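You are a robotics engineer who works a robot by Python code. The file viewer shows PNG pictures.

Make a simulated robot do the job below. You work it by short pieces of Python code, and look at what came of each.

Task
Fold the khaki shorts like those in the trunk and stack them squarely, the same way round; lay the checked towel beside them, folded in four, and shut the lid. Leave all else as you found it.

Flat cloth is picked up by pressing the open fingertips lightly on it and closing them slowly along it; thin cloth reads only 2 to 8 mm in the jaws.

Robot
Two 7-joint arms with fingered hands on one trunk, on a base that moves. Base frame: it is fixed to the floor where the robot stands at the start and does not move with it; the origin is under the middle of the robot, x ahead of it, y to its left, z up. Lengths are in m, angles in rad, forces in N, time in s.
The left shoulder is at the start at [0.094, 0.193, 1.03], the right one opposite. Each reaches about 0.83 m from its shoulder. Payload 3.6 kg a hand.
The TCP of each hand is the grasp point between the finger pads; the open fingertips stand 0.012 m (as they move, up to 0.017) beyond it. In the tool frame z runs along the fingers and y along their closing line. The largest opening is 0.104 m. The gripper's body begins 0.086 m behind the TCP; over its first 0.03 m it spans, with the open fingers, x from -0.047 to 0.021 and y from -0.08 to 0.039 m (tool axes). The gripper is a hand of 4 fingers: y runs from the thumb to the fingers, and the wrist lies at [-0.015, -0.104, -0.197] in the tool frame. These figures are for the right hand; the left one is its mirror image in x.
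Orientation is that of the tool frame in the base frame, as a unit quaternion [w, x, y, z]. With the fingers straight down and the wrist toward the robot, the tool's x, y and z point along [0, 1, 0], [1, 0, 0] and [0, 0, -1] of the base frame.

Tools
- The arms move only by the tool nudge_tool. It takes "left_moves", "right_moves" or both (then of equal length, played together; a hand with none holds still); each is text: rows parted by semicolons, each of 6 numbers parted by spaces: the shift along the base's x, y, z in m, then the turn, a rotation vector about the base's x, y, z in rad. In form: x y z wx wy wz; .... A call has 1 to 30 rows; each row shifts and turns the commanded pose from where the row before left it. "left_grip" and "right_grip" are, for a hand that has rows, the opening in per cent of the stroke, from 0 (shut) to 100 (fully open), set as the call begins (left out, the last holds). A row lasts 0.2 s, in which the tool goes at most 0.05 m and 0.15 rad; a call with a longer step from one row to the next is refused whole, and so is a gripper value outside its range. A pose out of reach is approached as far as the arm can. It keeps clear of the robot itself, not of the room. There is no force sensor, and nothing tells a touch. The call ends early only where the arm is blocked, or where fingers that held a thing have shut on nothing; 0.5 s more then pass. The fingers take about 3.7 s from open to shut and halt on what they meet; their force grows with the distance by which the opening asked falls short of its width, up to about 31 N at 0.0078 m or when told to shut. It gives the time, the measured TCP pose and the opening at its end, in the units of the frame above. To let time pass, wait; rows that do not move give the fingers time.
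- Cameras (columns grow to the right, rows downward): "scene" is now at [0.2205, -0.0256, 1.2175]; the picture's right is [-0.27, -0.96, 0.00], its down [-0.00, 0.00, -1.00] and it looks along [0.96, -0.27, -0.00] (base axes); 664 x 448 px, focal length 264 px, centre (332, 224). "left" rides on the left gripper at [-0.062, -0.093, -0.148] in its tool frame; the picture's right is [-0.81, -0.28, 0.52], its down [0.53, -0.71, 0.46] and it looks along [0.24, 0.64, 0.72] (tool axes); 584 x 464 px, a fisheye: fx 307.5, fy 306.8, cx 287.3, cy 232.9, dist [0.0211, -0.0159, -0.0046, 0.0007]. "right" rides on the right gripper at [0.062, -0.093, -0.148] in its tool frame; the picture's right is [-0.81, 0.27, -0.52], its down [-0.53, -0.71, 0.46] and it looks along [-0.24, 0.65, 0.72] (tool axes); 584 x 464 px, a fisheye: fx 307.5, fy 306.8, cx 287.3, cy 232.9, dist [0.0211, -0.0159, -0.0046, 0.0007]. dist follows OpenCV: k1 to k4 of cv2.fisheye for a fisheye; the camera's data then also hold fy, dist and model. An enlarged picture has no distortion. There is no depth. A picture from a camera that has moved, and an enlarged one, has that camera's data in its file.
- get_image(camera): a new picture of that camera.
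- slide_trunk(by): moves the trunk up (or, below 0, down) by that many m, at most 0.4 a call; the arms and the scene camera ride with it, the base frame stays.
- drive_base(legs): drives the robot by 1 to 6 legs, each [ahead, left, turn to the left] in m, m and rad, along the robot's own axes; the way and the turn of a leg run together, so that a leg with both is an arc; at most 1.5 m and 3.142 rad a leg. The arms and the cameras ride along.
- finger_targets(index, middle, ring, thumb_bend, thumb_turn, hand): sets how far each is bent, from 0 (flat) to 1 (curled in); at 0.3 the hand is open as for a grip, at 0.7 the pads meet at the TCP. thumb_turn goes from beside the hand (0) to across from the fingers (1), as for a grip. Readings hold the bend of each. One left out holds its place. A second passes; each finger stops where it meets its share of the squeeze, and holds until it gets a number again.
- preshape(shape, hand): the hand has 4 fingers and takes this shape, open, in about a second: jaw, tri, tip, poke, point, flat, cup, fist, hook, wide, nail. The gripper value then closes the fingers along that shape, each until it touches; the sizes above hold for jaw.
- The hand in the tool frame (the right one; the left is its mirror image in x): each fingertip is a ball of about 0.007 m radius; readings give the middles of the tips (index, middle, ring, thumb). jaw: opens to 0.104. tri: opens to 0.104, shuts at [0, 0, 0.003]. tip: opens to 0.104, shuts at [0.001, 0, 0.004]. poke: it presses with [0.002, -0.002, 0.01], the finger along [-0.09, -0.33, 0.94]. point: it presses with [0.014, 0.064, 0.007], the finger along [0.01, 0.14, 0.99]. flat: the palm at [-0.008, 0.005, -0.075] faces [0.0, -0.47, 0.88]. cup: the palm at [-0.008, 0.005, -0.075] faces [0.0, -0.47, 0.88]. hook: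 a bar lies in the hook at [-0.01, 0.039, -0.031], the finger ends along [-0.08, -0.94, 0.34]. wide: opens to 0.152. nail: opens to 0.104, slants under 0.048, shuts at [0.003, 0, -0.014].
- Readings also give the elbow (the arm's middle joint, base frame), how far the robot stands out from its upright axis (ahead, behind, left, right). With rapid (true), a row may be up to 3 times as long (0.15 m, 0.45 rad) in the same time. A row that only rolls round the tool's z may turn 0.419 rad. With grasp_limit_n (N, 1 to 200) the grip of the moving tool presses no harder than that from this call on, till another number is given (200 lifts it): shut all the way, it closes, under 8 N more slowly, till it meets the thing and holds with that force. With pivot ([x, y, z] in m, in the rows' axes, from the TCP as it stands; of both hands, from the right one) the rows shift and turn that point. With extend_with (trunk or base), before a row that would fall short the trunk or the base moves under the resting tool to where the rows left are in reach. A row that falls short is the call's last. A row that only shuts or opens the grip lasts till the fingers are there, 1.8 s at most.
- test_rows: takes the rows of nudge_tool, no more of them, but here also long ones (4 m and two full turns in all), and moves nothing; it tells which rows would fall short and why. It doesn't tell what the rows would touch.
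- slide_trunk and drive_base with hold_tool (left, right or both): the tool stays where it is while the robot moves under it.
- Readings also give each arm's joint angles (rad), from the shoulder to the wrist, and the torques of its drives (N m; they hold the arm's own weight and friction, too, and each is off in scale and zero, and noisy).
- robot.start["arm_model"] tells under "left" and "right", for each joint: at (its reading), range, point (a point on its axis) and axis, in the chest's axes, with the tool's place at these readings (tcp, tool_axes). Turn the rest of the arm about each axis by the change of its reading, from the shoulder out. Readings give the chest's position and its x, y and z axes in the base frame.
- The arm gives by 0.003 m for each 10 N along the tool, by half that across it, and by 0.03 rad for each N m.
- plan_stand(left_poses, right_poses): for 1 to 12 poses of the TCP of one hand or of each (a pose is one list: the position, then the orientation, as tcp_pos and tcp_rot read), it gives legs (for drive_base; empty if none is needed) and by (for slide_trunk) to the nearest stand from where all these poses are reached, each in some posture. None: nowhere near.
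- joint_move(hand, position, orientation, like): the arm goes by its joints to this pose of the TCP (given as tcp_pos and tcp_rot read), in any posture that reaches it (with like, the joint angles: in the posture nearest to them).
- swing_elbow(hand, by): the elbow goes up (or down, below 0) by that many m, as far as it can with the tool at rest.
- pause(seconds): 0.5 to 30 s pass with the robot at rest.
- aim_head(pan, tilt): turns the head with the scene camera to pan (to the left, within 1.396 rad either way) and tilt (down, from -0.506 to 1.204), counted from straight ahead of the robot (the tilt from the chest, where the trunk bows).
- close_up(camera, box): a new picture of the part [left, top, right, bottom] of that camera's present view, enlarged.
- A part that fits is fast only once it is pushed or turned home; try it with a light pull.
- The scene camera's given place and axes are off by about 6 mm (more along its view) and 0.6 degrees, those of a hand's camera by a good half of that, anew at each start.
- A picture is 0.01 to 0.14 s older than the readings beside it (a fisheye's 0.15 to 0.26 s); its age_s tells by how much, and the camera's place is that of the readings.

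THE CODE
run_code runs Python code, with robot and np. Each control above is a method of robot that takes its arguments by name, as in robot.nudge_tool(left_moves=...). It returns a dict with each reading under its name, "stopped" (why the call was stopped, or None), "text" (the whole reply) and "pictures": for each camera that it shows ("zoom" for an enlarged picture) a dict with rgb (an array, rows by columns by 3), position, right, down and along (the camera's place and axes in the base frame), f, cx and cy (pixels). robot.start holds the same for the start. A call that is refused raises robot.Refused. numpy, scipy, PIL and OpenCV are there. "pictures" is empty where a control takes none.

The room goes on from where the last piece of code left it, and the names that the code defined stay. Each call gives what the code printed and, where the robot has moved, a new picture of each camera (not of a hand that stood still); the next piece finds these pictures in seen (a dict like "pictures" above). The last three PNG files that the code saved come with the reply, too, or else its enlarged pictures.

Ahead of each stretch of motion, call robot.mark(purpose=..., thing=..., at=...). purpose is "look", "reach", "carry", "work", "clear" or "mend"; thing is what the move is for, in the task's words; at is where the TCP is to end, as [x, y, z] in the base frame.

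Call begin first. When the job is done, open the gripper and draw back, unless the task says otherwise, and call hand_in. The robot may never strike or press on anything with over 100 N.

Request:
begin()

```text
The code runs in /workdir/runs/start0.
clock: 0.0
left_tcp_pos: [0.5275, 0.1551, 1.1728]
left_tcp_rot: [0.0, 0.707, 0.707, 0.0]
left_grip_width: 0.1037
left_shape: jaw
left_bend: [0.3, 0.3, 0.3, 0.3, 0.97]
left_fingertips: [[-0.0063, 0.0588, 0.0032], [0.0118, 0.0584, 0.0041], [0.0276, 0.06, -0.0001], [0.0003, -0.0594, 0.0023]]
left_joint angles: [2.784, 0.653, -1.234, 1.532, 1.504, -1.864, 0.86]
left_joint torques: [13.48, -1.9, 4.41, -2.48, -0.64, 0.55, 0.12]
left_elbow: [0.31, 0.36, 1.183]
right_tcp_pos: [0.4459, -0.19, 1.238]
right_tcp_rot: [-0.001, 0.707, 0.707, 0.001]
right_grip_width: 0.1037
right_shape: jaw
right_bend: [0.3, 0.3, 0.3, 0.3, 0.97]
right_fingertips: [[0.0058, 0.0583, 0.0031], [-0.0116, 0.0596, 0.0043], [-0.0279, 0.0591, 0.0], [0.0009, -0.059, 0.0019]]
right_joint angles: [0.216, 2.396, 1.374, 1.525, 1.934, -1.738, 0.775]
right_joint torques: [8.2, 4.05, 3.34, -2.56, -0.29, 0.61, 0.21]
right_elbow: [0.2, -0.383, 1.255]
trunk travel left (down, up): [-0.258, 0.278]
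robot x, y, heading: [0.0012, 0.0015, 0.003]
stands out: [0.6, 0.29, 0.44, 0.46]
chest position: [0.0782, 0.0, 1.0422]
chest axes: [[0.8054, 0.0, -0.5927], [0.0, 1.0, 0.0], [0.5927, 0.0, 0.8054]]
head pan, tilt: [-0.271, 0.005]
at 0 s; pictures: scene, right, left
```

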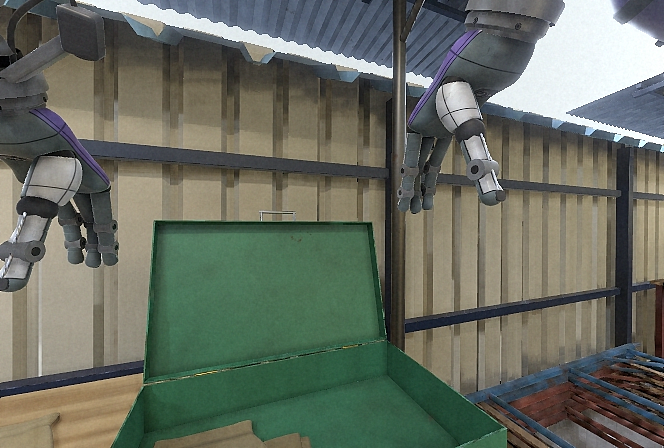

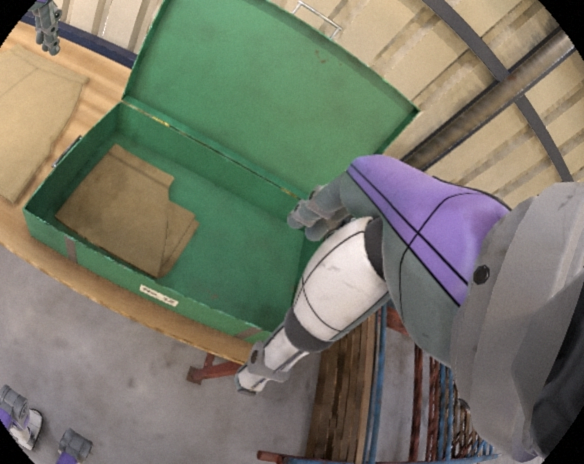

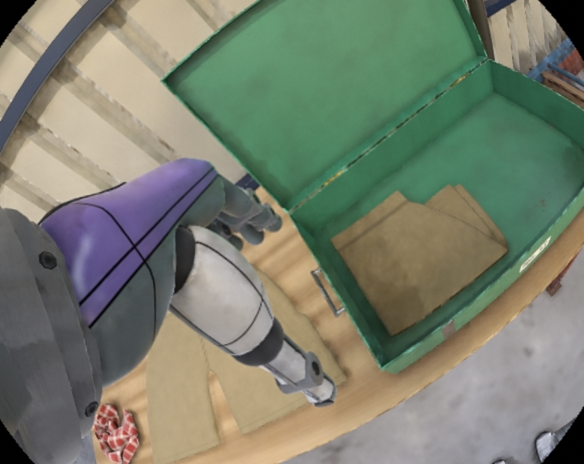

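```python
print({k:(v if k not in('pictures','text') else None) for k,v in robot.start.items()})
for k,p in robot.start['pictures'].items(): print(k,{a:b for a,b in p.items() if a!='rgb'})
robot.mark(purpose="look", thing="khaki shorts, checked towel and trunk", at=[0.5275,0.1551,1.1728])
r=robot.aim_head(pan=0.45,tilt=0.6)
print(r['text'])
```

```text
{'stopped': None, 'text': None, 'clock': 0.0, 'left_tcp_pos': [0.5275, 0.1551, 1.1728], 'left_tcp_rot': [0.0, 0.707, 0.707, 0.0], 'left_grip_width': 0.1037, 'left_shape': 'jaw', 'left_bend': [0.3, 0.3, 0.3, 0.3, 0.97], 'left_fingertips': [[-0.0063, 0.0588, 0.0032], [0.0118, 0.0584, 0.0041], [0.0276, 0.06, -0.0001], [0.0003, -0.0594, 0.0023]], 'left_joint angles': [2.784, 0.653, -1.234, 1.532, 1.504, -1.864, 0.86], 'left_joint torques': [13.48, -1.9, 4.41, -2.48, -0.64, 0.55, 0.12], 'left_elbow': [0.31, 0.36, 1.183], 'right_tcp_pos': [0.4459, -0.19, 1.238], 'right_tcp_rot': [-0.001, 0.707, 0.707, 0.001], 'right_grip_width': 0.1037, 'right_shape': 'jaw', 'right_bend': [0.3, 0.3, 0.3, 0.3, 0.97], 'right_fingertips': [[0.0058, 0.0583, 0.0031], [-0.0116, 0.0596, 0.0043], [-0.0279, 0.0591, 0.0], [0.0009, -0.059, 0.0019]], 'right_joint angles': [0.216, 2.396, 1.374, 1.525, 1.934, -1.738, 0.775], 'right_joint torques': [8.2, 4.05, 3.34, -2.56, -0.29, 0.61, 0.21], 'right_elbow': [0.2, -0.383, 1.255], 'trunk travel left (down, up)': [-0.258, 0.278], 'robot x, y, heading': [0.0012, 0.0015, 0.003], 'stands out': [0.6, 0.29, 0.44, 0.46], 'chest position': [0.0782, 0.0, 1.0422], 'chest axes': [[0.8054, 0.0, -0.5927], [0.0, 1.0, 0.0], [0.5927, 0.0, 0.8054]], 'head pan, tilt': [-0.271, 0.005], 'pictures': None, 'arm_model': {'left': {'at': [2.7845, 0.65328, -1.23465, 1.5317, 1.50412, -1.86419, 0.85975], 'range': [[-1.15192, 2.96706], [-0.40143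, 2.56563], [-2.56563, 2.56563], [0.03491, 2.51327], [-2.86234, 2.86234], [-2.00713, 2.00713], [-3.00197, 3.00197]], 'point': [[0.02, 0.1246, 0.0], [0.02, 0.1926, 0.0], [0.046, 0.2495, 0.0696], [0.1034, 0.3604, 0.2512], [0.1026, 0.3121, 0.3349], [0.0835, 0.1701, 0.4684], [0.1362, 0.1701, 0.4526]], 'axis': [[0.0, -1.0, 0.0], [-0.9369, 0.0, 0.3495], [-0.2775, -0.6078, -0.744], [0.9546, -0.262, -0.142], [0.0977, 0.7253, -0.6815], [-0.2174, -0.6527, -0.7258], [-0.9579, -0.0001, 0.287]], 'slides': [False, False, False, False, False, False, False], 'tcp': [0.2845, 0.1551, 0.3713], 'tool_axes': [[-0.0001, 1.0, -0.0001], [0.8057, 0.0002, 0.5923], [0.5923, 0.0, -0.8057]]}, 'right': {'at': [0.21712, 2.39669, 1.37392, 1.52577, 1.934, -1.73887, 0.77562], 'range': [[-1.15192, 2.96706], [-0.40143, 2.56563], [-2.56563, 2.56563], [0.03491, 2.51327], [-2.86234, 2.86234], [-2.00713, 2.00713], [-3.00197, 3.00197]], 'point': [[0.02, -0.1246, 0.0], [0.02, -0.1926, 0.0], [0.0052, -0.2561, 0.0672], [-0.028, -0.3831, 0.2441], [-0.029, -0.3402, 0.3308], [-0.021, -0.2052, 0.4724], [0.0317, -0.2052, 0.4566]], 'axis': [[0.0, -1.0, 0.0], [-0.9765, 0.0, -0.2154], [-0.1584, -0.6779, 0.7178], [-0.9862, 0.1438, -0.0818], [0.0406, 0.6896, 0.723], [0.2004, -0.7145, 0.6703], [0.9583, 0.0007, -0.2858]], 'slides': [False, False, False, False, False, False, False], 'tcp': [0.1801, -0.19, 0.3756], 'tool_axes': [[-0.0005, 1.0, 0.0009], [0.805, -0.0002, 0.5933], [0.5933, 0.001, -0.805]]}}}
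scene {'position': array([ 0.2205, -0.0256,  1.2175]), 'right': array([-0.2669, -0.9637,  0.    ]), 'down': array([-0.0044,  0.0012, -1.    ]), 'along': array([ 0.9637, -0.2669, -0.0045]), 'f': 264.1, 'cx': 332.0, 'cy': 224.0, 'age_s': 0.085}
right {'position': array([ 0.3524, -0.1273,  1.3859]), 'right': array([ 0.2744, -0.8105,  0.5173]), 'down': array([-0.713 , -0.5325, -0.456 ]), 'along': array([ 0.6452, -0.2437, -0.7241]), 'f': 307.5, 'cx': 287.3, 'cy': 232.9, 'fy': 306.8, 'dist': array([ 0.0211, -0.0159, -0.0046,  0.0007]), 'model': 'fisheye', 'age_s': 0.185}
left {'position': array([0.4345, 0.0934, 1.3207]), 'right': array([-0.2753, -0.8108, -0.5165]), 'down': array([-0.7136,  0.5324, -0.4555]), 'along': array([ 0.6443,  0.2431, -0.7251]), 'f': 307.5, 'cx': 287.3, 'cy': 232.9, 'fy': 306.8, 'dist': array([ 0.0211, -0.0159, -0.0046,  0.0007]), 'model': 'fisheye', 'age_s': 0.178}
clock: 1.5
left_tcp_pos: [0.5274, 0.1551, 1.1728]
left_tcp_rot: [0.0, 0.707, 0.707, 0.0]
left_grip_width: 0.1037
left_shape: jaw
left_bend: [0.3, 0.3, 0.3, 0.3, 0.97]
left_fingertips: [[-0.0063, 0.0588, 0.0032], [0.0118, 0.0584, 0.0041], [0.0276, 0.06, -0.0001], [0.0003, -0.0594, 0.0023]]
left_joint angles: [2.784, 0.653, -1.234, 1.532, 1.504, -1.864, 0.86]
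left_joint torques: [13.61, -1.77, 4.3, -2.58, -0.63, 0.56, 0.11]
left_elbow: [0.31, 0.36, 1.183]
right_tcp_pos: [0.4459, -0.19, 1.238]
right_tcp_rot: [-0.001, 0.707, 0.707, 0.001]
right_grip_width: 0.1037
right_shape: jaw
right_bend: [0.3, 0.3, 0.3, 0.3, 0.97]
right_fingertips: [[0.0058, 0.0583, 0.0031], [-0.0116, 0.0596, 0.0043], [-0.0279, 0.0591, 0.0], [0.0009, -0.059, 0.0019]]
right_joint angles: [0.216, 2.396, 1.374, 1.525, 1.934, -1.738, 0.775]
right_joint torques: [8.25, 4.1, 3.29, -2.51, -0.29, 0.62, 0.21]
right_elbow: [0.2, -0.383, 1.255]
trunk travel left (down, up): [-0.258, 0.278]
robot x, y, heading: [0.0012, 0.0015, 0.003]
stands out: [0.6, 0.29, 0.44, 0.46]
chest position: [0.0782, 0.0, 1.0422]
chest axes: [[0.8054, 0.0, -0.5927], [0.0, 1.0, 0.0], [0.5927, 0.0, 0.8054]]
head pan, tilt: [0.45, 0.599]
at 1 s; pictures: scene
```

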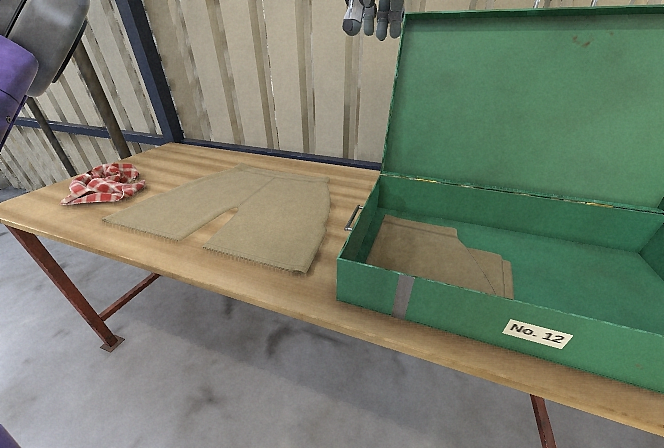

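```python
import cv2, pickle
from PIL import Image
S0=robot.start['pictures']
S1=r['pictures']['scene']
def ray(p,u,v):
    if p.get('model')=='fisheye':
        K=np.array([[p['f'],0,p['cx']],[0,p['fy'],p['cy']],[0,0,1.]])
        xy=cv2.fisheye.undistortPoints(np.array([[[u,v]]],float),K,np.array(p['dist'],float))[0,0]
    else:
        xy=np.array([(u-p['cx'])/p['f'],(v-p['cy'])/p.get('fy',p['f'])])
    d=xy[0]*np.array(p['right'])+xy[1]*np.array(p['down'])+np.array(p['along'])
    return np.array(p['position'],float),d/np.linalg.norm(d)
def onz(p,u,v,z):
    o,d=ray(p,u,v); return o+d*(z-o[2])/d[2]
def proj(p,P):
    P=np.atleast_2d(P)-np.array(p['position'])
    c=np.stack([P@np.array(p['right']),P@np.array(p['down']),P@np.array(p['along'])],1)
    if p.get('model')=='fisheye':
        rr=np.hypot(c[:,0],c[:,1])+1e-12; th=np.arctan2(rr,c[:,2]); k=p['dist']
        td=th*(1+k[0]*th**2+k[1]*th**4+k[2]*th**6+k[3]*th**8)
        return np.stack([p['f']*td*c[:,0]/rr+p['cx'],p['fy']*td*c[:,1]/rr+p['cy']],1)
    z=np.where(c[:,2]>1e-6,c[:,2],1e-6)
    return np.stack([p['f']*c[:,0]/z+p['cx'],p.get('fy',p['f'])*c[:,1]/z+p['cy']],1)
def tri(*obs):
    A=np.zeros((3,3));b=np.zeros(3);R=[]
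    for p,u,v in obs:
        o,d=ray(p,u,v);M=np.eye(3)-np.outer(d,d);A+=M;b+=M@o;R.append((o,M))
    X=np.linalg.solve(A,b)
    return X.round(4),[round(float(np.linalg.norm(M@(X-o))),4) for o,M in R]
def cu(cam,box,name=None):
    z=robot.close_up(camera=cam,box=box)['pictures']['zoom']
    if name: Image.fromarray(z['rgb']).save(name)
    return z
Z1=cu('left',[310,160,530,360],'a.png')
Z2=cu('right',[30,110,230,300],'b.png')
Z3=cu('scene',[340,170,560,330],'c.png')
for z in (Z1,Z2,Z3): print(z['rgb'].shape,{a:b for a,b in z.items() if a!='rgb'})
```

```text
Traceback (most recent call last):
  File "code2", line 5, in <module>
    S1=r['pictures']['scene']
       ~~~~~~~~~~~~~^^^^^^^^^
KeyError: 'scene'
at 1 s; pictures: none, as the robot has not moved
```

```python
S1=robot.get_image(camera='scene')['pictures']['scene']
def ray(p,u,v):
    if p.get('model')=='fisheye':
        K=np.array([[p['f'],0,p['cx']],[0,p['fy'],p['cy']],[0,0,1.]])
        xy=cv2.fisheye.undistortPoints(np.array([[[u,v]]],float),K,np.array(p['dist'],float))[0,0]
    else:
        xy=np.array([(u-p['cx'])/p['f'],(v-p['cy'])/p.get('fy',p['f'])])
    d=xy[0]*np.array(p['right'])+xy[1]*np.array(p['down'])+np.array(p['along'])
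    return np.array(p['position'],float),d/np.linalg.norm(d)
def onz(p,u,v,z):
    o,d=ray(p,u,v); return o+d*(z-o[2])/d[2]
def proj(p,P):
    P=np.atleast_2d(P)-np.array(p['position'])
    c=np.stack([P@np.array(p['right']),P@np.array(p['down']),P@np.array(p['along'])],1)
    if p.get('model')=='fisheye':
        rr=np.hypot(c[:,0],c[:,1])+1e-12; th=np.arctan2(rr,c[:,2]); k=p['dist']
        td=th*(1+k[0]*th**2+k[1]*th**4+k[2]*th**6+k[3]*th**8)
        return np.stack([p['f']*td*c[:,0]/rr+p['cx'],p['fy']*td*c[:,1]/rr+p['cy']],1)
    z=np.where(c[:,2]>1e-6,c[:,2],1e-6)
    return np.stack([p['f']*c[:,0]/z+p['cx'],p.get('fy',p['f'])*c[:,1]/z+p['cy']],1)
def tri(*obs):
    A=np.zeros((3,3));b=np.zeros(3);R=[]
    for p,u,v in obs:
        o,d=ray(p,u,v);M=np.eye(3)-np.outer(d,d);A+=M;b+=M@o;R.append((o,M))
    X=np.linalg.solve(A,b)
    return X.round(4),[round(float(np.linalg.norm(M@(X-o))),4) for o,M in R]
def cu(cam,box,name=None):
    z=robot.close_up(camera=cam,box=box)['pictures']['zoom']
    if name: Image.fromarray(z['rgb']).save(name)
    return z
Z1=cu('left',[310,160,530,360],'a.png')
Z2=cu('right',[30,110,230,300],'b.png')
Z3=cu('scene',[340,170,560,330],'c.png')
for z in (Z1,Z2,Z3): print(z['rgb'].shape,{a:b for a,b in z.items() if a!='rgb'})
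```

```text
(584, 584, 3) {'position': array([0.4345, 0.0934, 1.3207]), 'right': array([-0.2753, -0.8108, -0.5165]), 'down': array([-0.7136,  0.5324, -0.4555]), 'along': array([ 0.6443,  0.2431, -0.7251]), 'f': 576.9, 'cx': -43.0, 'cy': 216.3, 'age_s': 0.198}
(584, 584, 3) {'position': array([ 0.3524, -0.1274,  1.3859]), 'right': array([ 0.2745, -0.8105,  0.5173]), 'down': array([-0.713 , -0.5326, -0.456 ]), 'along': array([ 0.6451, -0.2437, -0.7242]), 'f': 581.0, 'cx': 693.6, 'cy': 372.5, 'age_s': 0.172}
(448, 664, 3) {'position': array([0.212 , 0.0406, 1.1596]), 'right': array([ 0.4355, -0.9002,  0.    ]), 'down': array([-0.5072, -0.2454, -0.8261]), 'along': array([ 0.7437,  0.3598, -0.5635]), 'f': 739.5, 'cx': 1.6, 'cy': 151.2, 'age_s': 0.072}
at 1 s; pictures: a.png, b.png, c.png
```

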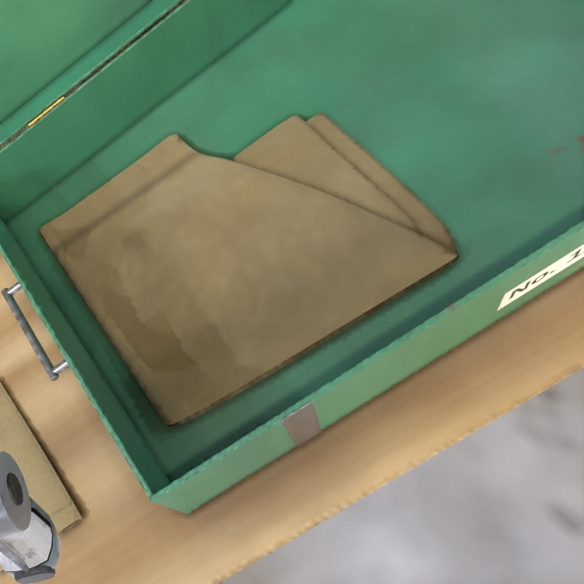

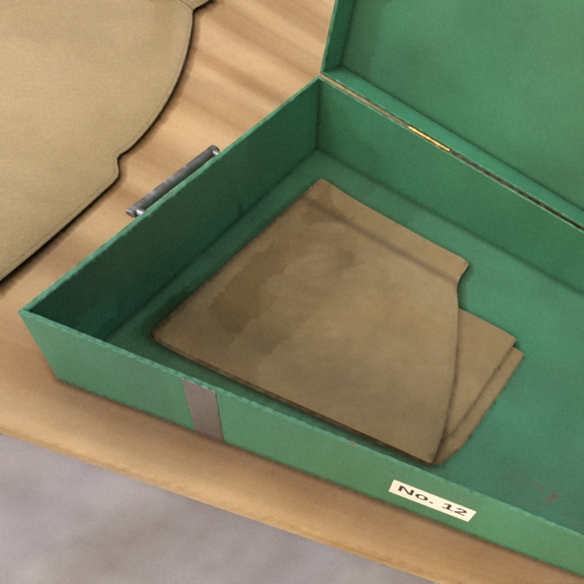

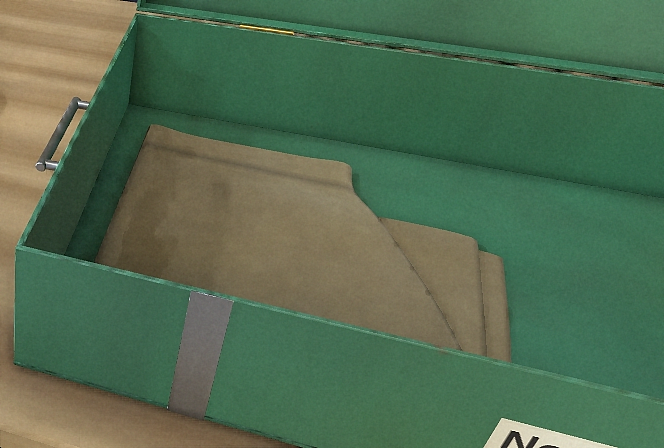

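```python
Z4=cu('left',[410,170,520,270],'a.png')
Z5=cu('right',[45,190,195,290],'b.png')
Z6=cu('scene',[90,140,350,290],'c.png')
```

```text
at 1 s; pictures: a.png, b.png, c.png
```

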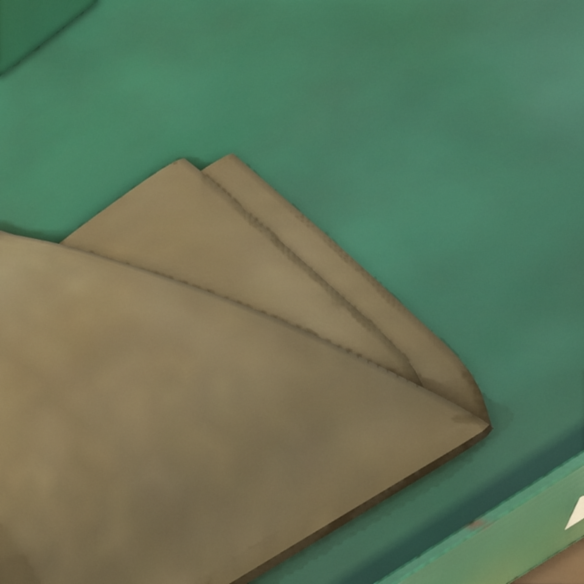

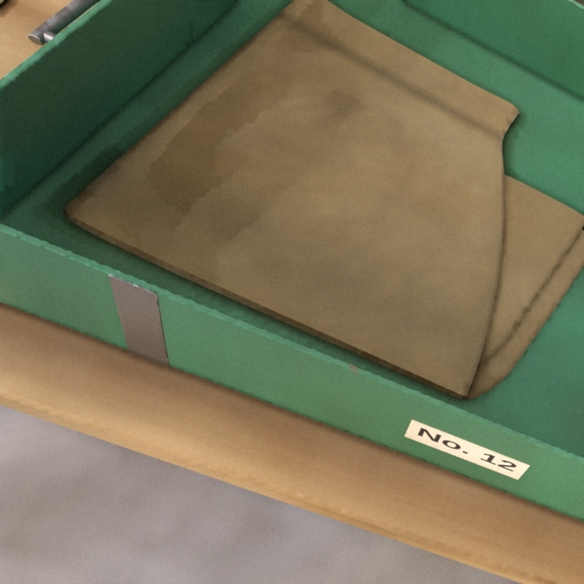

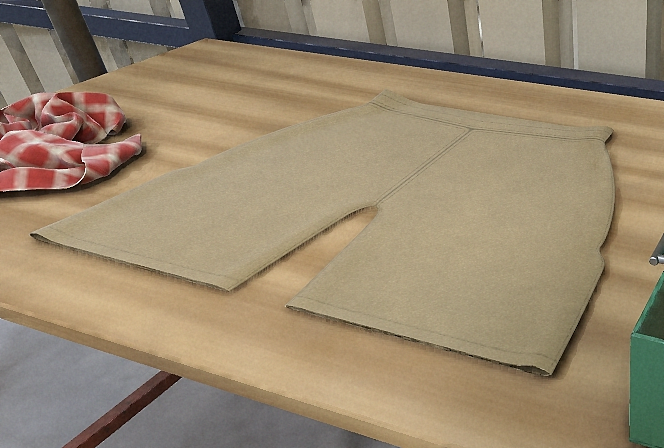

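```python
print('trunk FL top',tri((Z1,151,497),(Z2,20,311),(Z3,17,247)))
print('trunk FL bot',tri((Z1,188,514),(Z2,57,378),(Z3,14,365)))
print('trunk BL top',tri((Z2,320,74),(Z3,137,11)))
print('trunk BL inner bottom',tri((Z2,316,149),(Z3,129,103)))
print('m far-left',tri((Z1,40,230),(Z2,320,179),(Z3,151,125)))
print('m far-right',tri((Z1,175,134),(Z2,468,262),(Z3,349,163)))
print('m near-left',tri((Z1,168,425),(Z2,151,334)))
print('m near-right',tri((Z1,458,257),(Z2,434,462)))
print('leg1',tri((Z1,298,115),(Z2,516,337),(Z3,476,238)))
print('leg2',tri((Z1,322,113),(Z2,524,353),(Z3,500,257)))
print('short hem corner',tri((Z1,80,519),(Z6,551,374)))
print('notch',tri((Z2,118,158),(Z6,601,252)))
Z7=cu('left',[80,250,360,464],'a.png')
Z8=cu('right',[0,20,130,220],'b.png')
Z9=cu('scene',[50,150,160,220],'c.png')
```

```text
trunk FL top (array([0.5194, 0.1837, 0.8587]), [0.0043, 0.0007, 0.0044])
trunk FL bot (array([0.5161, 0.1831, 0.7555]), [0.0041, 0.0008, 0.0045])
trunk BL top (array([0.8779, 0.2175, 0.8665]), [0.0026, 0.0026])
trunk BL inner bottom (array([0.8698, 0.2122, 0.7669]), [0.0015, 0.0015])
m far-left (array([0.8362, 0.1834, 0.7669]), [0.005, 0.0008, 0.0056])
m far-right (array([ 8.499e-01, -6.000e-04,  7.676e-01]), [0.0039, 0.0004, 0.0043])
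m near-left (array([0.5845, 0.1659, 0.7568]), [0.0008, 0.0008])
m near-right (array([ 0.602 , -0.1046,  0.7594]), [0.0023, 0.0023])
leg1 (array([ 0.7909, -0.1027,  0.7636]), [0.0027, 0.0025, 0.0046])
leg2 (array([ 0.7815, -0.1213,  0.7578]), [0.0027, 0.002, 0.0044])
short hem corner (array([0.5461, 0.2697, 0.7616]), [0.0057, 0.0057])
notch (array([0.7222, 0.3095, 0.7629]), [0.0032, 0.0032])
at 1 s; pictures: a.png, b.png, c.png
```

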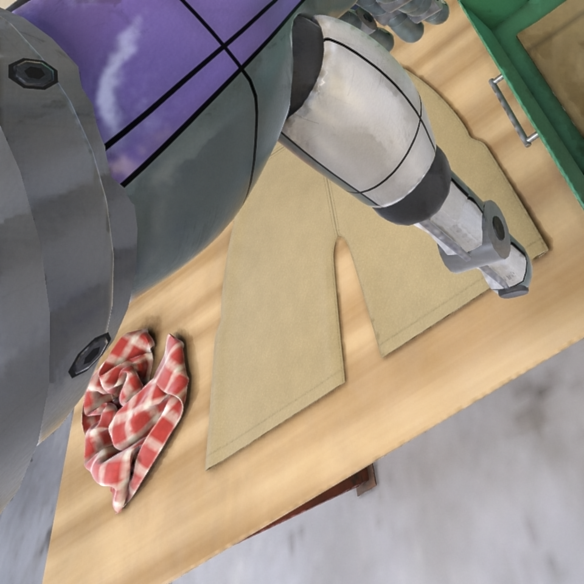

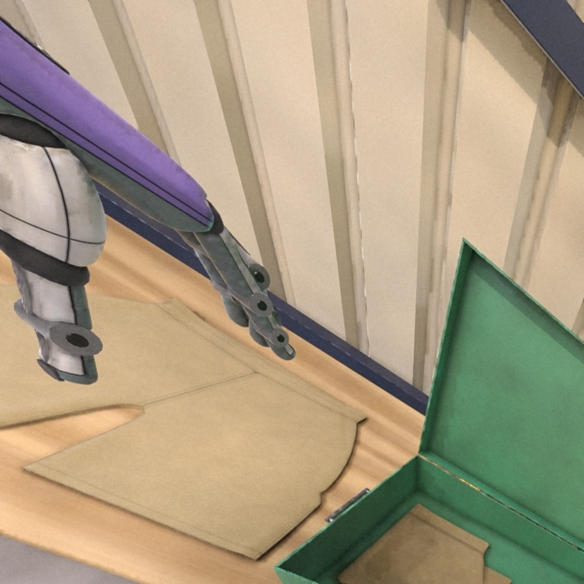

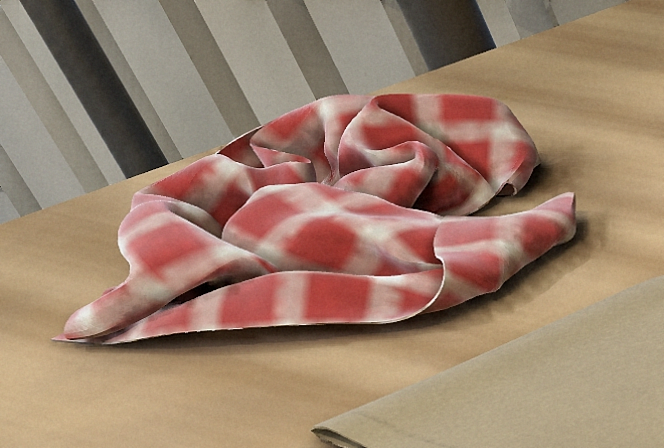

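```python
def ortho(p,z,x0,x1,y0,y1,res=0.001,grid=0.05,name=None,marks=None):
    xs=np.arange(x1,x0,-res); ys=np.arange(y1,y0,-res)
    X,Y=np.meshgrid(xs,ys,indexing='ij')
    uv=proj(p,np.stack([X.ravel(),Y.ravel(),np.full(X.size,z)],1)).reshape(X.shape+(2,)).astype(np.float32)
    im=cv2.remap(np.ascontiguousarray(p['rgb']),uv[...,0],uv[...,1],cv2.INTER_CUBIC)
    if grid:
        ov=im.copy()
        for gx in np.arange(np.ceil(x0/grid)*grid,x1,grid):
            i=int(round((x1-gx)/res)); cv2.line(ov,(0,i),(im.shape[1],i),(0,0,255),1)
        for gy in np.arange(np.ceil(y0/grid)*grid,y1,grid):
            j=int(round((y1-gy)/res)); cv2.line(ov,(j,0),(j,im.shape[0]),(0,0,255),1)
        im=cv2.addWeighted(im,0.75,ov,0.25,0)
        for gx in np.arange(np.ceil(x0/grid)*grid,x1,grid):
            i=int(round((x1-gx)/res)); cv2.putText(im,'%.2f'%gx,(2,i-2),0,0.38,(255,255,255),1)
        for gy in np.arange(np.ceil(y0/grid)*grid,y1,grid):
            j=int(round((y1-gy)/res)); cv2.putText(im,'%.2f'%gy,(j+1,11),0,0.38,(255,255,255),1)
    if marks is not None:
        for m in marks: cv2.circle(im,(int(round((y1-m[1])/res)),int(round((x1-m[0])/res))),3,(255,0,255),-1)
    if name: Image.fromarray(im).save(name)
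    return im
Zs=cu('scene',[0,120,400,330])
ortho(Zs,0.757,0.4,1.15,0.1,1.4,res=0.0012,name='a.png')
ortho(S0['left'],0.757,0.4,1.15,-0.6,1.3,res=0.0016,name='b.png')
ortho(S0['right'],0.757,0.4,1.15,-0.7,0.9,res=0.0014,name='c.png');
```

```text
at 1 s; pictures: a.png, b.png, c.png
```

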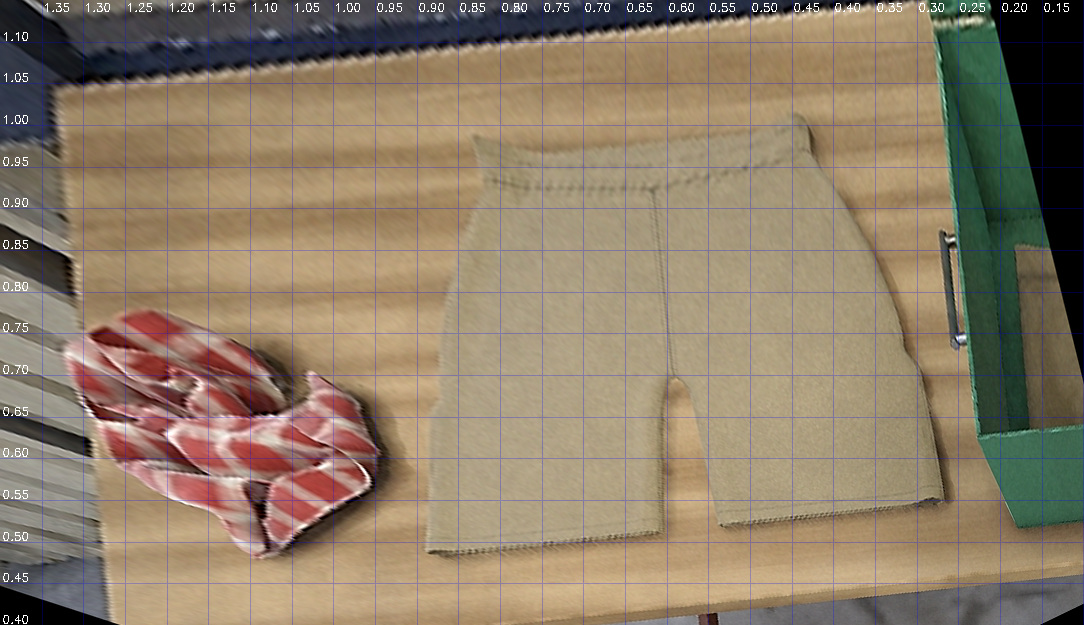

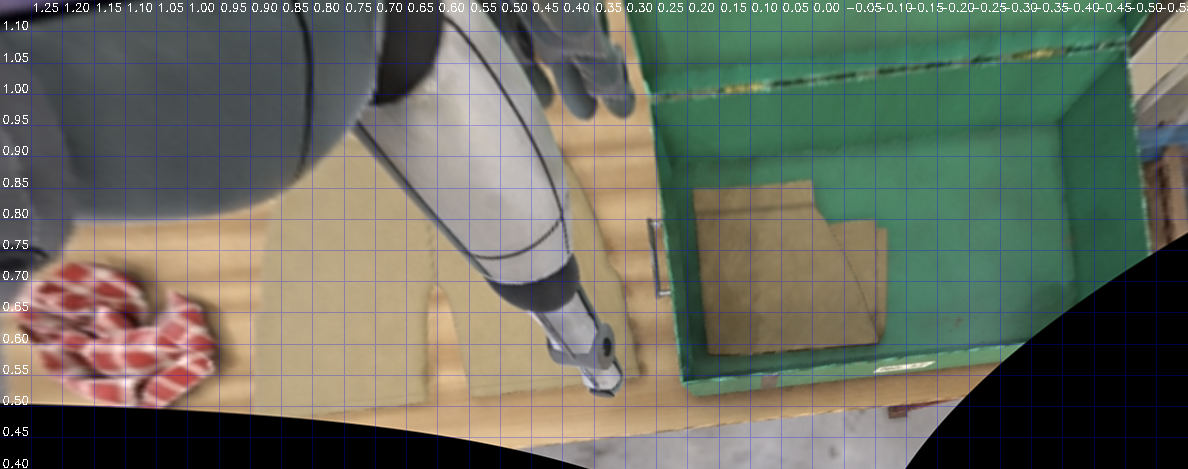

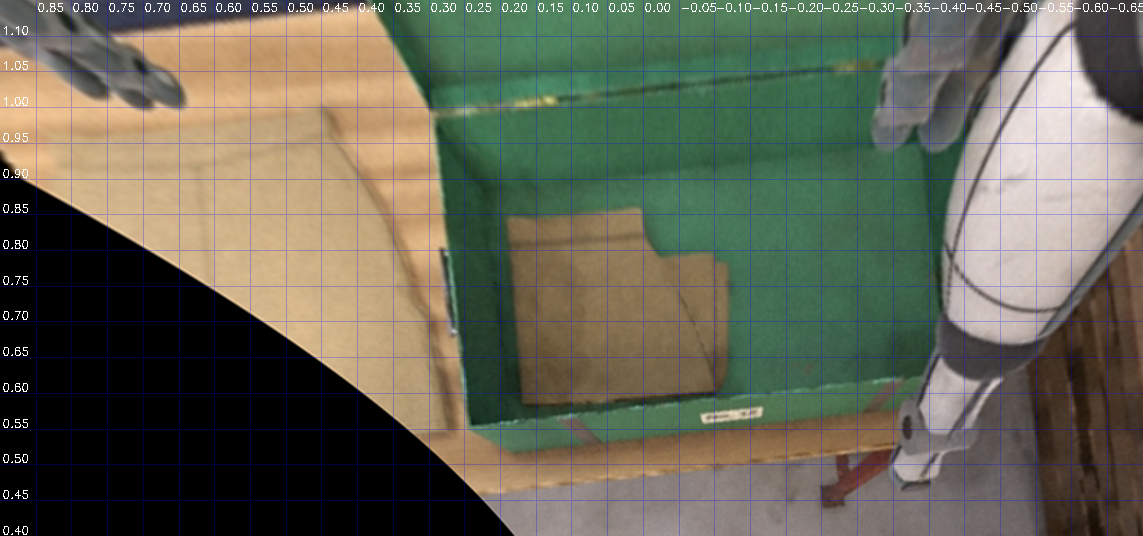

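```python
Za=cu('right',[0,300,260,464],'a.png')
Zb=cu('left',[400,300,584,464],'b.png')
Zc=cu('scene',[0,200,300,448],'c.png')
print('foot',onz(S0['right'],10,390,0.08),onz(S0['right'],75,435,0.08),onz(S0['left'],545,435,0.08))
print('legs',onz(S1,110,345,0),onz(S0['right'],195,375,0))
```

```text
foot [0.10383723 0.22572326 0.08      ] [ 0.10262065 -0.07854882  0.08      ] [ 0.08782449 -0.10639184  0.08      ]
legs [0.39079789 1.27662337 0.        ] [ 0.58235935 -0.43060369  0.        ]
at 1 s; pictures: a.png, b.png, c.png
```

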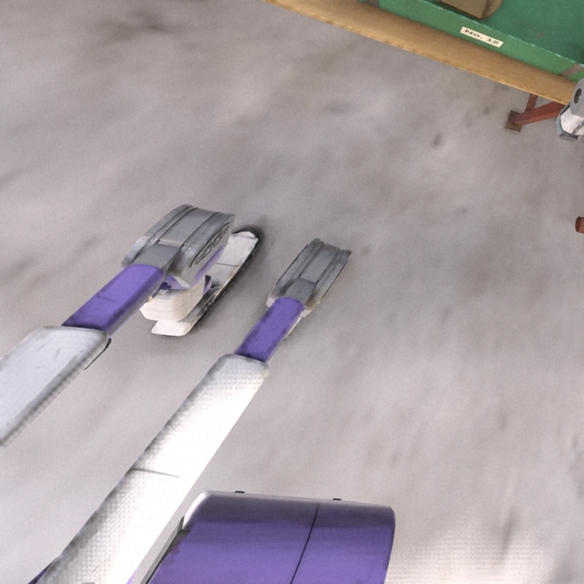

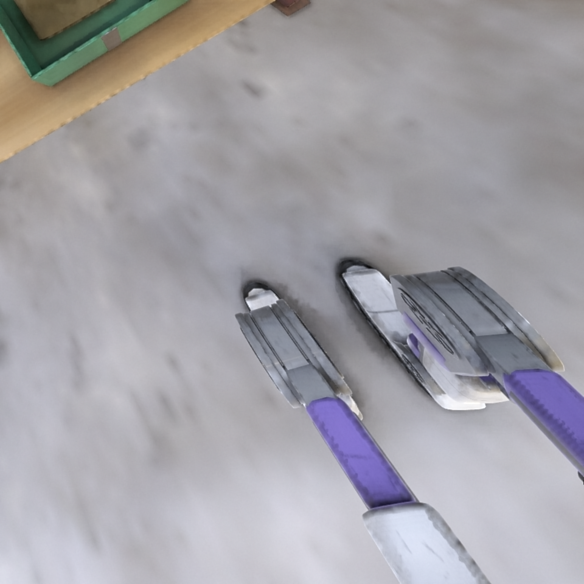

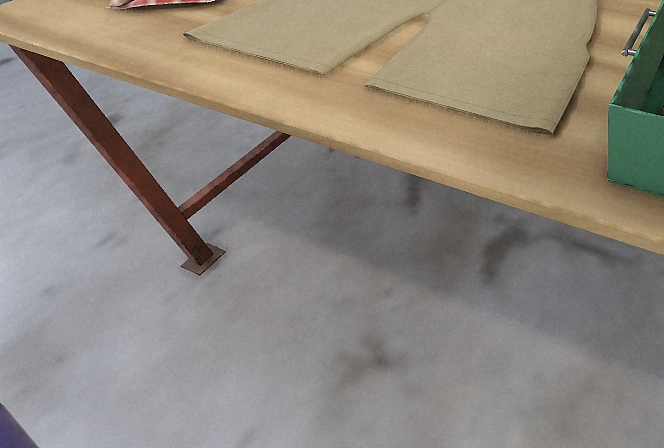

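```python
from scipy.spatial.transform import Rotation as Rot, Slerp
from scipy.optimize import least_squares
print('knees',tri((Za,180,235),(Zb,470,310)),tri((Za,315,272),(Zb,280,350)))
AM=robot.start['arm_model']
R0=np.array([[0,1,0],[1,0,0],[0,0,-1.]]).T
def Rz(a): return Rot.from_euler('z',a).as_matrix()
def Rv(v): return Rot.from_rotvec(v).as_matrix()
def q2R(q): return Rot.from_quat([q[1],q[2],q[3],q[0]]).as_matrix()
def R2q(R):
    q=Rot.from_matrix(R).as_quat(); return [float(q[3]),float(q[0]),float(q[1]),float(q[2])]
def rod(a,t):
    K=np.array([[0,-a[2],a[1]],[a[2],0,-a[0]],[-a[1],a[0],0]]); return np.eye(3)+np.sin(t)*K+(1-np.cos(t))*K@K
for h in AM:
    for k in ('at','range','point','axis','tcp','tool_axes'): AM[h][k]=np.array(AM[h][k],float)
    AM[h]['axis']/=np.linalg.norm(AM[h]['axis'],axis=1)[:,None]
def fk(h,q):
    m=AM[h];R=np.eye(3);t=np.zeros(3);pts=[];ax=[]
    for i in range(7):
        p=m['point'][i];pts.append(R@p+t);ax.append(R@m['axis'][i])
        Ri=rod(m['axis'][i],q[i]-m['at'][i]); t=R@(p-Ri@p)+t; R=R@Ri
    return R@m['tcp']+t,R@m['tool_axes'].T,np.array(pts),np.array(ax)
def ik(h,p,R,q0,it=40):
    q=np.array(q0,float);lo,hi=AM[h]['range'].T
    for k in range(it):
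        t,Rt,pts,ax=fk(h,q)
        e=np.r_[p-t,0.25*Rot.from_matrix(R@Rt.T).as_rotvec()]
        if np.linalg.norm(e)<2e-4: break
        J=np.vstack([np.cross(ax,t-pts).T,0.25*ax.T])
        w=np.ones(7)
        for _ in range(2):
            Jw=J*w; dq=w*(Jw.T@np.linalg.solve(Jw@Jw.T+4e-4*np.eye(6),e))
            blk=((q+dq>hi-0.03)&(dq>0))|((q+dq<lo+0.03)&(dq<0))
            if not blk.any(): break
            w[blk]=0.05
        s=np.abs(dq).max()
        if s>0.4: dq*=0.4/s
        q=np.clip(q+dq,lo+0.03,hi-0.03)
    return q,np.linalg.norm(e)
CH=(np.array([0.077,0,1.0422]),np.array(robot.start['chest axes']).T)
def chest(bx,by,bh,ch=None):
    ch=ch or CH
    return Rz(bh)@ch[0]+[bx,by,0],Rz(bh)@ch[1]
c,Rc=chest(0.0012,0,0)
for h in AM:
    t,Rt,pts,ax=fk(h,AM[h]['at']); print(h,c+Rc@t,(Rc@Rt).round(2),(c+pts@Rc.T).round(3))
P=lambda p,R:[float(x) for x in p]+R2q(R)
d2r=np.pi/180
for yl,yr in ((-60,60),(-85,90),(0,0)):
    L=[P([0.95,0.80,0.765],Rz(yl*d2r)@R0),P([0.96,0.63,0.93],Rz(yl*d2r)@R0),P([0.98,0.47,0.77],Rz(yl*d2r)@R0)]
    Rr=[P([0.52,0.86,0.765],Rz(yr*d2r)@R0),P([0.54,0.59,1.02],Rz(yr*d2r)@R0),P([0.57,0.30,0.77],Rz(yr*d2r)@R0)]
    print(yl,yr,robot.plan_stand(left_poses=L,right_poses=Rr)['text'])
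```

```text
knees (array([ 0.2664, -0.0067,  0.888 ]), [0.0237, 0.0237]) (array([0.1545, 0.0023, 0.4917]), [0.1103, 0.1103])
left [0.52740581 0.1551     1.17262187] [[-0.  1. -0.]
 [ 1.  0.  0.]
 [-0. -0. -1.]] [[0.094 0.125 1.03 ]
 [0.094 0.193 1.03 ]
 [0.157 0.25  1.071]
 [0.31  0.36  1.183]
 [0.359 0.312 1.251]
 [0.423 0.17  1.37 ]
 [0.456 0.17  1.326]]
right [ 0.44587066 -0.19        1.23796297] [[ 0.  1.  0.]
 [ 1. -0.  0.]
 [ 0.  0. -1.]] [[ 0.094 -0.125  1.03 ]
 [ 0.094 -0.193  1.03 ]
 [ 0.122 -0.256  1.093]
 [ 0.2   -0.383  1.255]
 [ 0.251 -0.34   1.326]
 [ 0.341 -0.205  1.435]
 [ 0.374 -0.205  1.391]]
-60 60 legs: [[0.3, 0.675, 0.0], [0.0, 0.0, -0.524]]
by: 0.1
-85 90 legs: None
by: None
0 0 legs: None
by: None
at 1 s; pictures: scene
```

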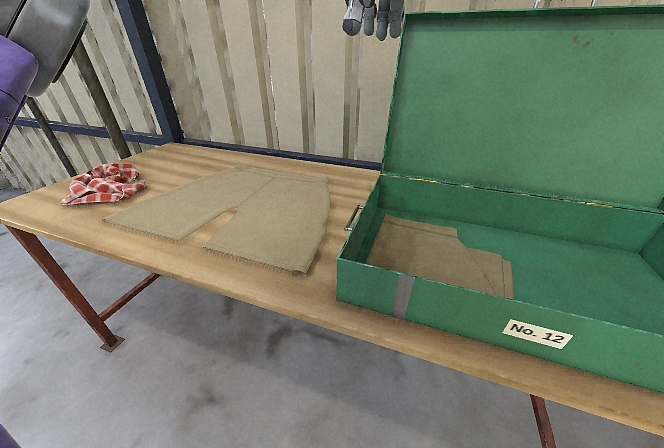

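```python
print('knees',tri((Za,180,235),(Zb,280,350)),tri((Za,315,272),(Zb,470,310)))
print('thigh start',tri((Za,85,330),(Zb,390,505)))
for a in [(300,495),(395,505),(210,492),(240,355),(130,490)]:
    print(a,onz(Za,*a,0.6).round(3),onz(Za,*a,0.7).round(3),onz(Za,*a,0.8).round(3))
def body(bx,by,bh,ch=None):
    c,Rc=chest(bx,by,bh,ch)
    return [(c+Rc@[0,0,-0.03],c+Rc@[-0.01,0,-0.35],0.12),(c+Rc@[0.0,0,0.16],c+Rc@[0.02,0,0.2],0.10),(c+Rc@[0,0.1,0],c+Rc@[0,-0.1,0],0.09)]
def caps(h,q,c,Rc):
    t,Rt,pts,ax=fk(h,q); W=c+pts@Rc.T; T=c+Rc@t; Rw=Rc@Rt; s=1 if h=='right' else -1
    return [(W[1],W[3],0.05),(W[3],W[5],0.045),(W[6],T+Rw@[-0.012*s,-0.02,-0.09],0.045),(T+Rw@[-0.012*s,-0.0,-0.09],T+Rw@[-0.01*s,0,-0.03],0.035),(T+Rw@[0.066*s,-0.10,-0.16],T+Rw@[0.066*s,-0.10,-0.16],0.035)]
def segd(a,b,c,d):
    u=b-a;v=d-c;w=a-c;A=u@u;B=u@v;C=v@v;D=u@w;E=v@w
    den=A*C-B*B
    s=np.clip((B*E-C*D)/den,0,1) if den>1e-10 else 0.
    t=np.clip((B*s+E)/C,0,1) if C>1e-10 else 0.
    s=np.clip((B*t-D)/A,0,1) if A>1e-10 else 0.
    return np.linalg.norm(w+s*u-t*v)
def mind(A,B): return min(segd(a[0],a[1],b[0],b[1])-a[2]-b[2] for a in A for b in B)
def evalst(st,L,Rr,ch=None,q0=None,verbose=False):
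    c,Rc=chest(*st,ch);B=body(*st,ch)
    q={h:(q0[h] if q0 else AM[h]['at']).copy() for h in AM};E=0;D=1;Db=1
    for i in range(max(len(L),len(Rr))):
        C={};es=[]
        for h,S in (('left',L),('right',Rr)):
            if not S: continue
            p,R=S[i]; q[h],e=ik(h,Rc.T@(np.array(p)-c),Rc.T@R,q[h]);E=max(E,e);C[h]=caps(h,q[h],c,Rc);es.append(round(e,4))
        d=mind(C['left'],C['right']) if len(C)==2 else 1;db=min(mind(C[h][1:],B) for h in C);D=min(D,d);Db=min(Db,db)
        if verbose: print(i,es,round(d,3),round(db,3),[q[h].round(2) for h in C])
    return round(E,4),round(D,3),round(Db,3)
def foldposes(yl0,yl1,yr0,yr1,tl=0):
    L=[];Rr=[]
    for a in np.linspace(0,np.pi,5):
        f=a/np.pi
        L.append(([0.95+0.03*f,0.635+0.165*np.cos(a),0.765+0.165*np.sin(a)],Rv([0,-tl*d2r,0])@Rz((yl0+(yl1-yl0)*f)*d2r)@R0))
        Rr.append(([0.52+0.05*f,0.58+0.28*np.cos(a),0.765+0.26*np.sin(a)],Rz((yr0+(yr1-yr0)*f)*d2r)@R0))
    return L,Rr
import time;t0=time.time()
L,Rr=foldposes(-50,-50,55,55,20)
for st in [(0.3,0.675,-0.52),(0.25,0.7,-0.5),(0.22,0.7,-0.35),(0.22,0.65,-0.35),(0.2,0.65,-0.5),(0.22,0.6,-0.2),(0.2,0.7,-0.7),(0.18,0.6,-0.35)]:
    print(st,evalst(st,L,Rr))
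print(time.time()-t0)
```

```text
knees (array([0.1446, 0.1124, 0.4532]), [0.0026, 0.0026]) (array([ 0.1519, -0.1083,  0.4759]), [0.0019, 0.0019])
thigh start (array([0.0587, 0.0998, 0.5189]), [0.0033, 0.0033])
(300, 495) [-0.003 -0.252  0.6  ] [ 0.042 -0.236  0.7  ] [ 0.087 -0.22   0.8  ]
(395, 505) [-0.005 -0.378  0.6  ] [ 0.041 -0.346  0.7  ] [ 0.086 -0.314  0.8  ]
(210, 492) [-0.006 -0.153  0.6  ] [ 0.04 -0.15  0.7 ] [ 0.085 -0.147  0.8  ]
(240, 355) [ 0.091 -0.09   0.6  ] [ 0.125 -0.095  0.7  ] [ 0.158 -0.099  0.8  ]
(130, 490) [-0.008 -0.077  0.6  ] [ 0.038 -0.083  0.7  ] [ 0.084 -0.089  0.8  ]
(0.3, 0.675, -0.52) (np.float64(0.2697), np.float64(0.129), np.float64(-0.107))
(0.25, 0.7, -0.5) (np.float64(0.2476), np.float64(0.161), np.float64(-0.091))
(0.22, 0.7, -0.35) (np.float64(0.2018), np.float64(0.179), np.float64(-0.063))
(0.22, 0.65, -0.35) (np.float64(0.2502), np.float64(0.177), np.float64(-0.09))
(0.2, 0.65, -0.5) (np.float64(0.296), np.float64(0.189), np.float64(-0.074))
(0.22, 0.6, -0.2) (np.float64(0.2635), np.float64(0.183), np.float64(-0.111))
(0.2, 0.7, -0.7) (np.float64(0.288), np.float64(0.186), np.float64(-0.073))
(0.18, 0.6, -0.35) (np.float64(0.2949), np.float64(0.195), np.float64(-0.064))
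0.3402423858642578
at 1 s; pictures: none, as the robot has not moved
```

```python
rng=np.random.default_rng(0)
def allik(h,p,R,st,ch=None,n=25):
    c,Rc=chest(*st,ch);out=[];B=body(*st,ch)
    for k in range(n):
        q0=rng.uniform(*AM[h]['range'].T)
        q,e=ik(h,Rc.T@(np.array(p)-c),Rc.T@R,q0,60)
        if e<1e-3:
            C=caps(h,q,c,Rc); out.append((q,C[0][1],mind(C[1:],B)))
    return out
st=(0.22,0.68,-0.4)
for h,S in (('left',L),('right',Rr)):
    for i in (0,2,4):
        o=allik(h,*S[i],st); print(h,i,len(o))
        for q,el,d in sorted(o,key=lambda a:-a[2])[:6]: print('   ',q.round(2),el.round(2),round(d,3))
def rows_to(p0,R0_,p1,R1,n=1):
    d=(np.array(p1)-p0)/n; w=Rot.from_matrix(R1@R0_.T).as_rotvec()/n
    return [np.r_[d,w]]*n
def fmt(rows): return '; '.join(' '.join('%.5f'%x for x in r) for r in rows)
r=robot.test_rows(left_moves=fmt(rows_to([0.5275,0.1551,1.1728],R0,[0.6,0.4,0.95],Rz(-50*d2r)@R0)),right_moves=fmt(rows_to([0.4459,-0.19,1.238],R0,[0.42,0.1,0.9],Rz(70*d2r)@R0)))
print(r['text'])
```

```text
left 0 15
    [ 2.09  1.28 -1.74  1.57 -1.74  0.39  2.97] [0.6  1.04 1.01] 0.271
    [ 1.26  1.16 -0.63  1.57  1.23 -0.7  -0.32] [0.58 1.04 0.93] 0.271
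    [-0.65  1.92  0.87  1.57  1.47 -0.24 -0.09] [0.61 1.04 1.05] 0.27
    [ 1.1   1.02 -0.32  1.57 -2.01  0.86  2.73] [0.58 1.02 0.89] 0.268
    [-0.35  2.1   0.35  1.57  2.07 -0.   -0.48] [0.63 1.   1.1 ] 0.264
    [-0.35  2.1   0.35  1.57  2.21 -0.   -0.62] [0.63 1.   1.1 ] 0.264
left 2 19
    [ 2.15  0.89 -1.28  1.5   1.17 -0.98  0.1 ] [0.67 0.94 1.03] 0.26
    [-1.11  2.28  2.05  1.5   1.1  -1.06  0.05] [0.67 0.94 1.  ] 0.26
    [ 2.48  0.9  -1.77  1.5   1.33 -0.77  0.19] [0.66 0.95 1.08] 0.258
    [ 1.89  0.79 -0.84  1.5   1.   -1.17 -0.02] [0.67 0.92 0.98] 0.258
    [ 2.69  0.85 -2.1   1.5   1.46 -0.61  0.23] [0.66 0.94 1.12] 0.255
    [ 2.74  0.83 -2.18  1.5  -1.65  0.58 -2.9 ] [0.65 0.94 1.13] 0.254
left 4 9
    [ 1.98  0.38 -1.46  1.    0.88 -0.67  0.32] [0.69 0.79 0.97] 0.232
    [ 2.1   0.38 -1.72  1.    0.99 -0.57  0.44] [0.69 0.79 0.99] 0.231
    [ 1.84  0.34 -1.16  1.    0.74 -0.77  0.17] [0.68 0.78 0.93] 0.231
    [ 1.63  0.18 -0.6   1.    0.44 -0.93 -0.14] [0.65 0.75 0.88] 0.221
    [ 1.58  0.08 -0.38  1.    0.32 -0.97 -0.27] [0.63 0.73 0.87] 0.215
    [ 1.58  0.07 -0.36  1.    0.31 -0.98 -0.29] [0.63 0.73 0.87] 0.214
right 0 16
    [ 1.16 -0.37 -1.38  1.93  0.35 -1.69  0.34] [0.42 0.54 0.79] 0.03
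    [ 1.16 -0.37 -1.38  1.93  0.35 -1.69  0.34] [0.42 0.54 0.79] 0.03
    [ 1.16 -0.37 -1.38  1.93  0.35 -1.69  0.34] [0.42 0.54 0.79] 0.03
    [ 1.16 -0.37 -1.38  1.93  0.35 -1.69  0.34] [0.42 0.54 0.79] 0.03
    [ 1.37 -0.34 -1.47  1.93  0.5  -1.6   0.54] [0.46 0.51 0.82] 0.03
    [ 1.55 -0.33 -1.54  1.93  0.61 -1.5   0.69] [0.49 0.5  0.86] 0.03
right 2 11
    [ 2.05  0.24 -0.64  2.18  1.63 -1.83  0.49] [0.49 0.29 1.01] -0.07
    [ 2.32  0.49 -0.96  2.18  1.8  -1.45  0.43] [0.44 0.24 1.08] -0.07
    [ 1.97  0.13 -0.54  2.18 -1.57  1.97 -2.65] [0.5  0.32 0.98] -0.07
    [ 1.97  0.13 -0.54  2.18  1.57 -1.98  0.49] [0.51 0.32 0.98] -0.07
    [ 2.08  0.28 -0.67  2.18  1.65 -1.78  0.49] [0.49 0.28 1.02] -0.07
    [ 2.02  0.2  -0.6   2.18 -1.53  1.88 -2.65] [0.5 0.3 1. ] -0.07
right 4 20
    [-0.56  1.99  0.88  1.9   2.19 -0.75 -1.01] [0.26 0.16 1.07] 0.259
    [ 2.49  1.17 -2.15  1.9  -1.01  0.79  2.17] [0.25 0.15 1.06] 0.259
    [-1.06  1.92  1.5   1.9   1.95 -0.94 -0.87] [0.24 0.15 1.01] 0.259
    [ 2.52  1.17 -2.18  1.9  -1.    0.77  2.16] [0.25 0.16 1.06] 0.259
    [ 2.65  1.12 -2.36  1.9  -0.9   0.71  2.09] [0.26 0.16 1.08] 0.259
    [-0.93  1.92  1.34  1.9  -1.14  0.89  2.25] [0.24 0.15 1.02] 0.259
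right hand would fall short: row 1 (row 1: joint 2 at its end (1 is at the shoulder); short by 0.086 m and 0.244 rad; another posture of the arm reaches the last pose; with extend_with the robot looks for a place from which the rows are in reach)
left fingertips at the last pose, as now bent (base frame): [[0.633, 0.352, 0.947], [0.646, 0.362, 0.946], [0.66, 0.372, 0.95], [0.562, 0.445, 0.948]]
right fingertips at the last pose, as now bent (base frame): [[0.434, 0.157, 0.897], [0.45, 0.152, 0.896], [0.466, 0.146, 0.9], [0.4, 0.045, 0.898]]
at 1 s; pictures: scene
```

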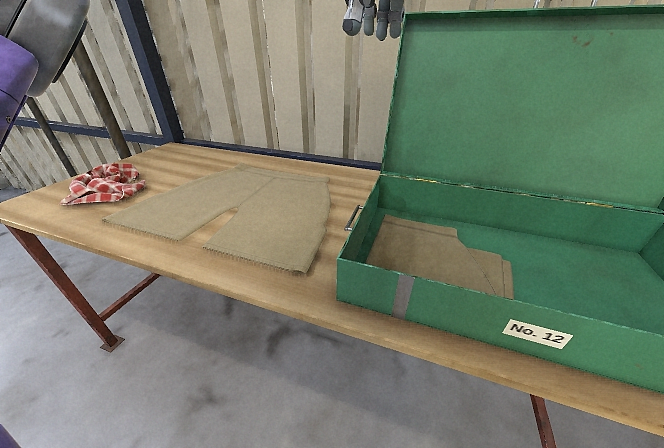

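```python
Q0={'left':np.array([2.1,0.9,-1.4,1.5,1.2,-0.9,0.1]),'right':np.array([1.9,0.0,-1.5,1.8,0.8,-1.1,0.7])}
for yl,yr,tl in ((-50,55,20),(-70,70,20),(-60,60,10)):
  L,Rr=foldposes(yl,yl,yr,yr,tl);res=[]
  for bx in (0.08,0.12,0.16,0.2):
    for by in (0.6,0.67,0.74,0.81):
        for bh in (-0.15,-0.3,-0.45,-0.6):
            e,d,db=evalst((bx,by,bh),L,Rr,q0=Q0)
            if e<0.002: res.append((min(d,db),d,db,(bx,by,bh)))
  res.sort(reverse=True);print(yl,yr,tl)
  for x in res[:6]: print('  ',x)
```

```text
-50 55 20
   (np.float64(-0.005), np.float64(0.035), np.float64(-0.005), (0.16, 0.74, -0.6))
   (np.float64(-0.032), np.float64(0.027), np.float64(-0.032), (0.2, 0.74, -0.6))
   (np.float64(-0.034), np.float64(0.062), np.float64(-0.034), (0.2, 0.81, -0.6))
   (np.float64(-0.035), np.float64(0.041), np.float64(-0.035), (0.2, 0.74, -0.45))
   (np.float64(-0.057), np.float64(0.024), np.float64(-0.057), (0.2, 0.67, -0.3))
   (np.float64(-0.094), np.float64(0.004), np.float64(-0.094), (0.2, 0.6, -0.15))
-70 70 20
   (np.float64(-0.006), np.float64(0.041), np.float64(-0.006), (0.2, 0.74, -0.6))
   (np.float64(-0.044), np.float64(0.027), np.float64(-0.044), (0.2, 0.67, -0.45))
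-60 60 10
   (np.float64(-0.022), np.float64(0.031), np.float64(-0.022), (0.2, 0.74, -0.6))
at 1 s; pictures: none, as the robot has not moved
```

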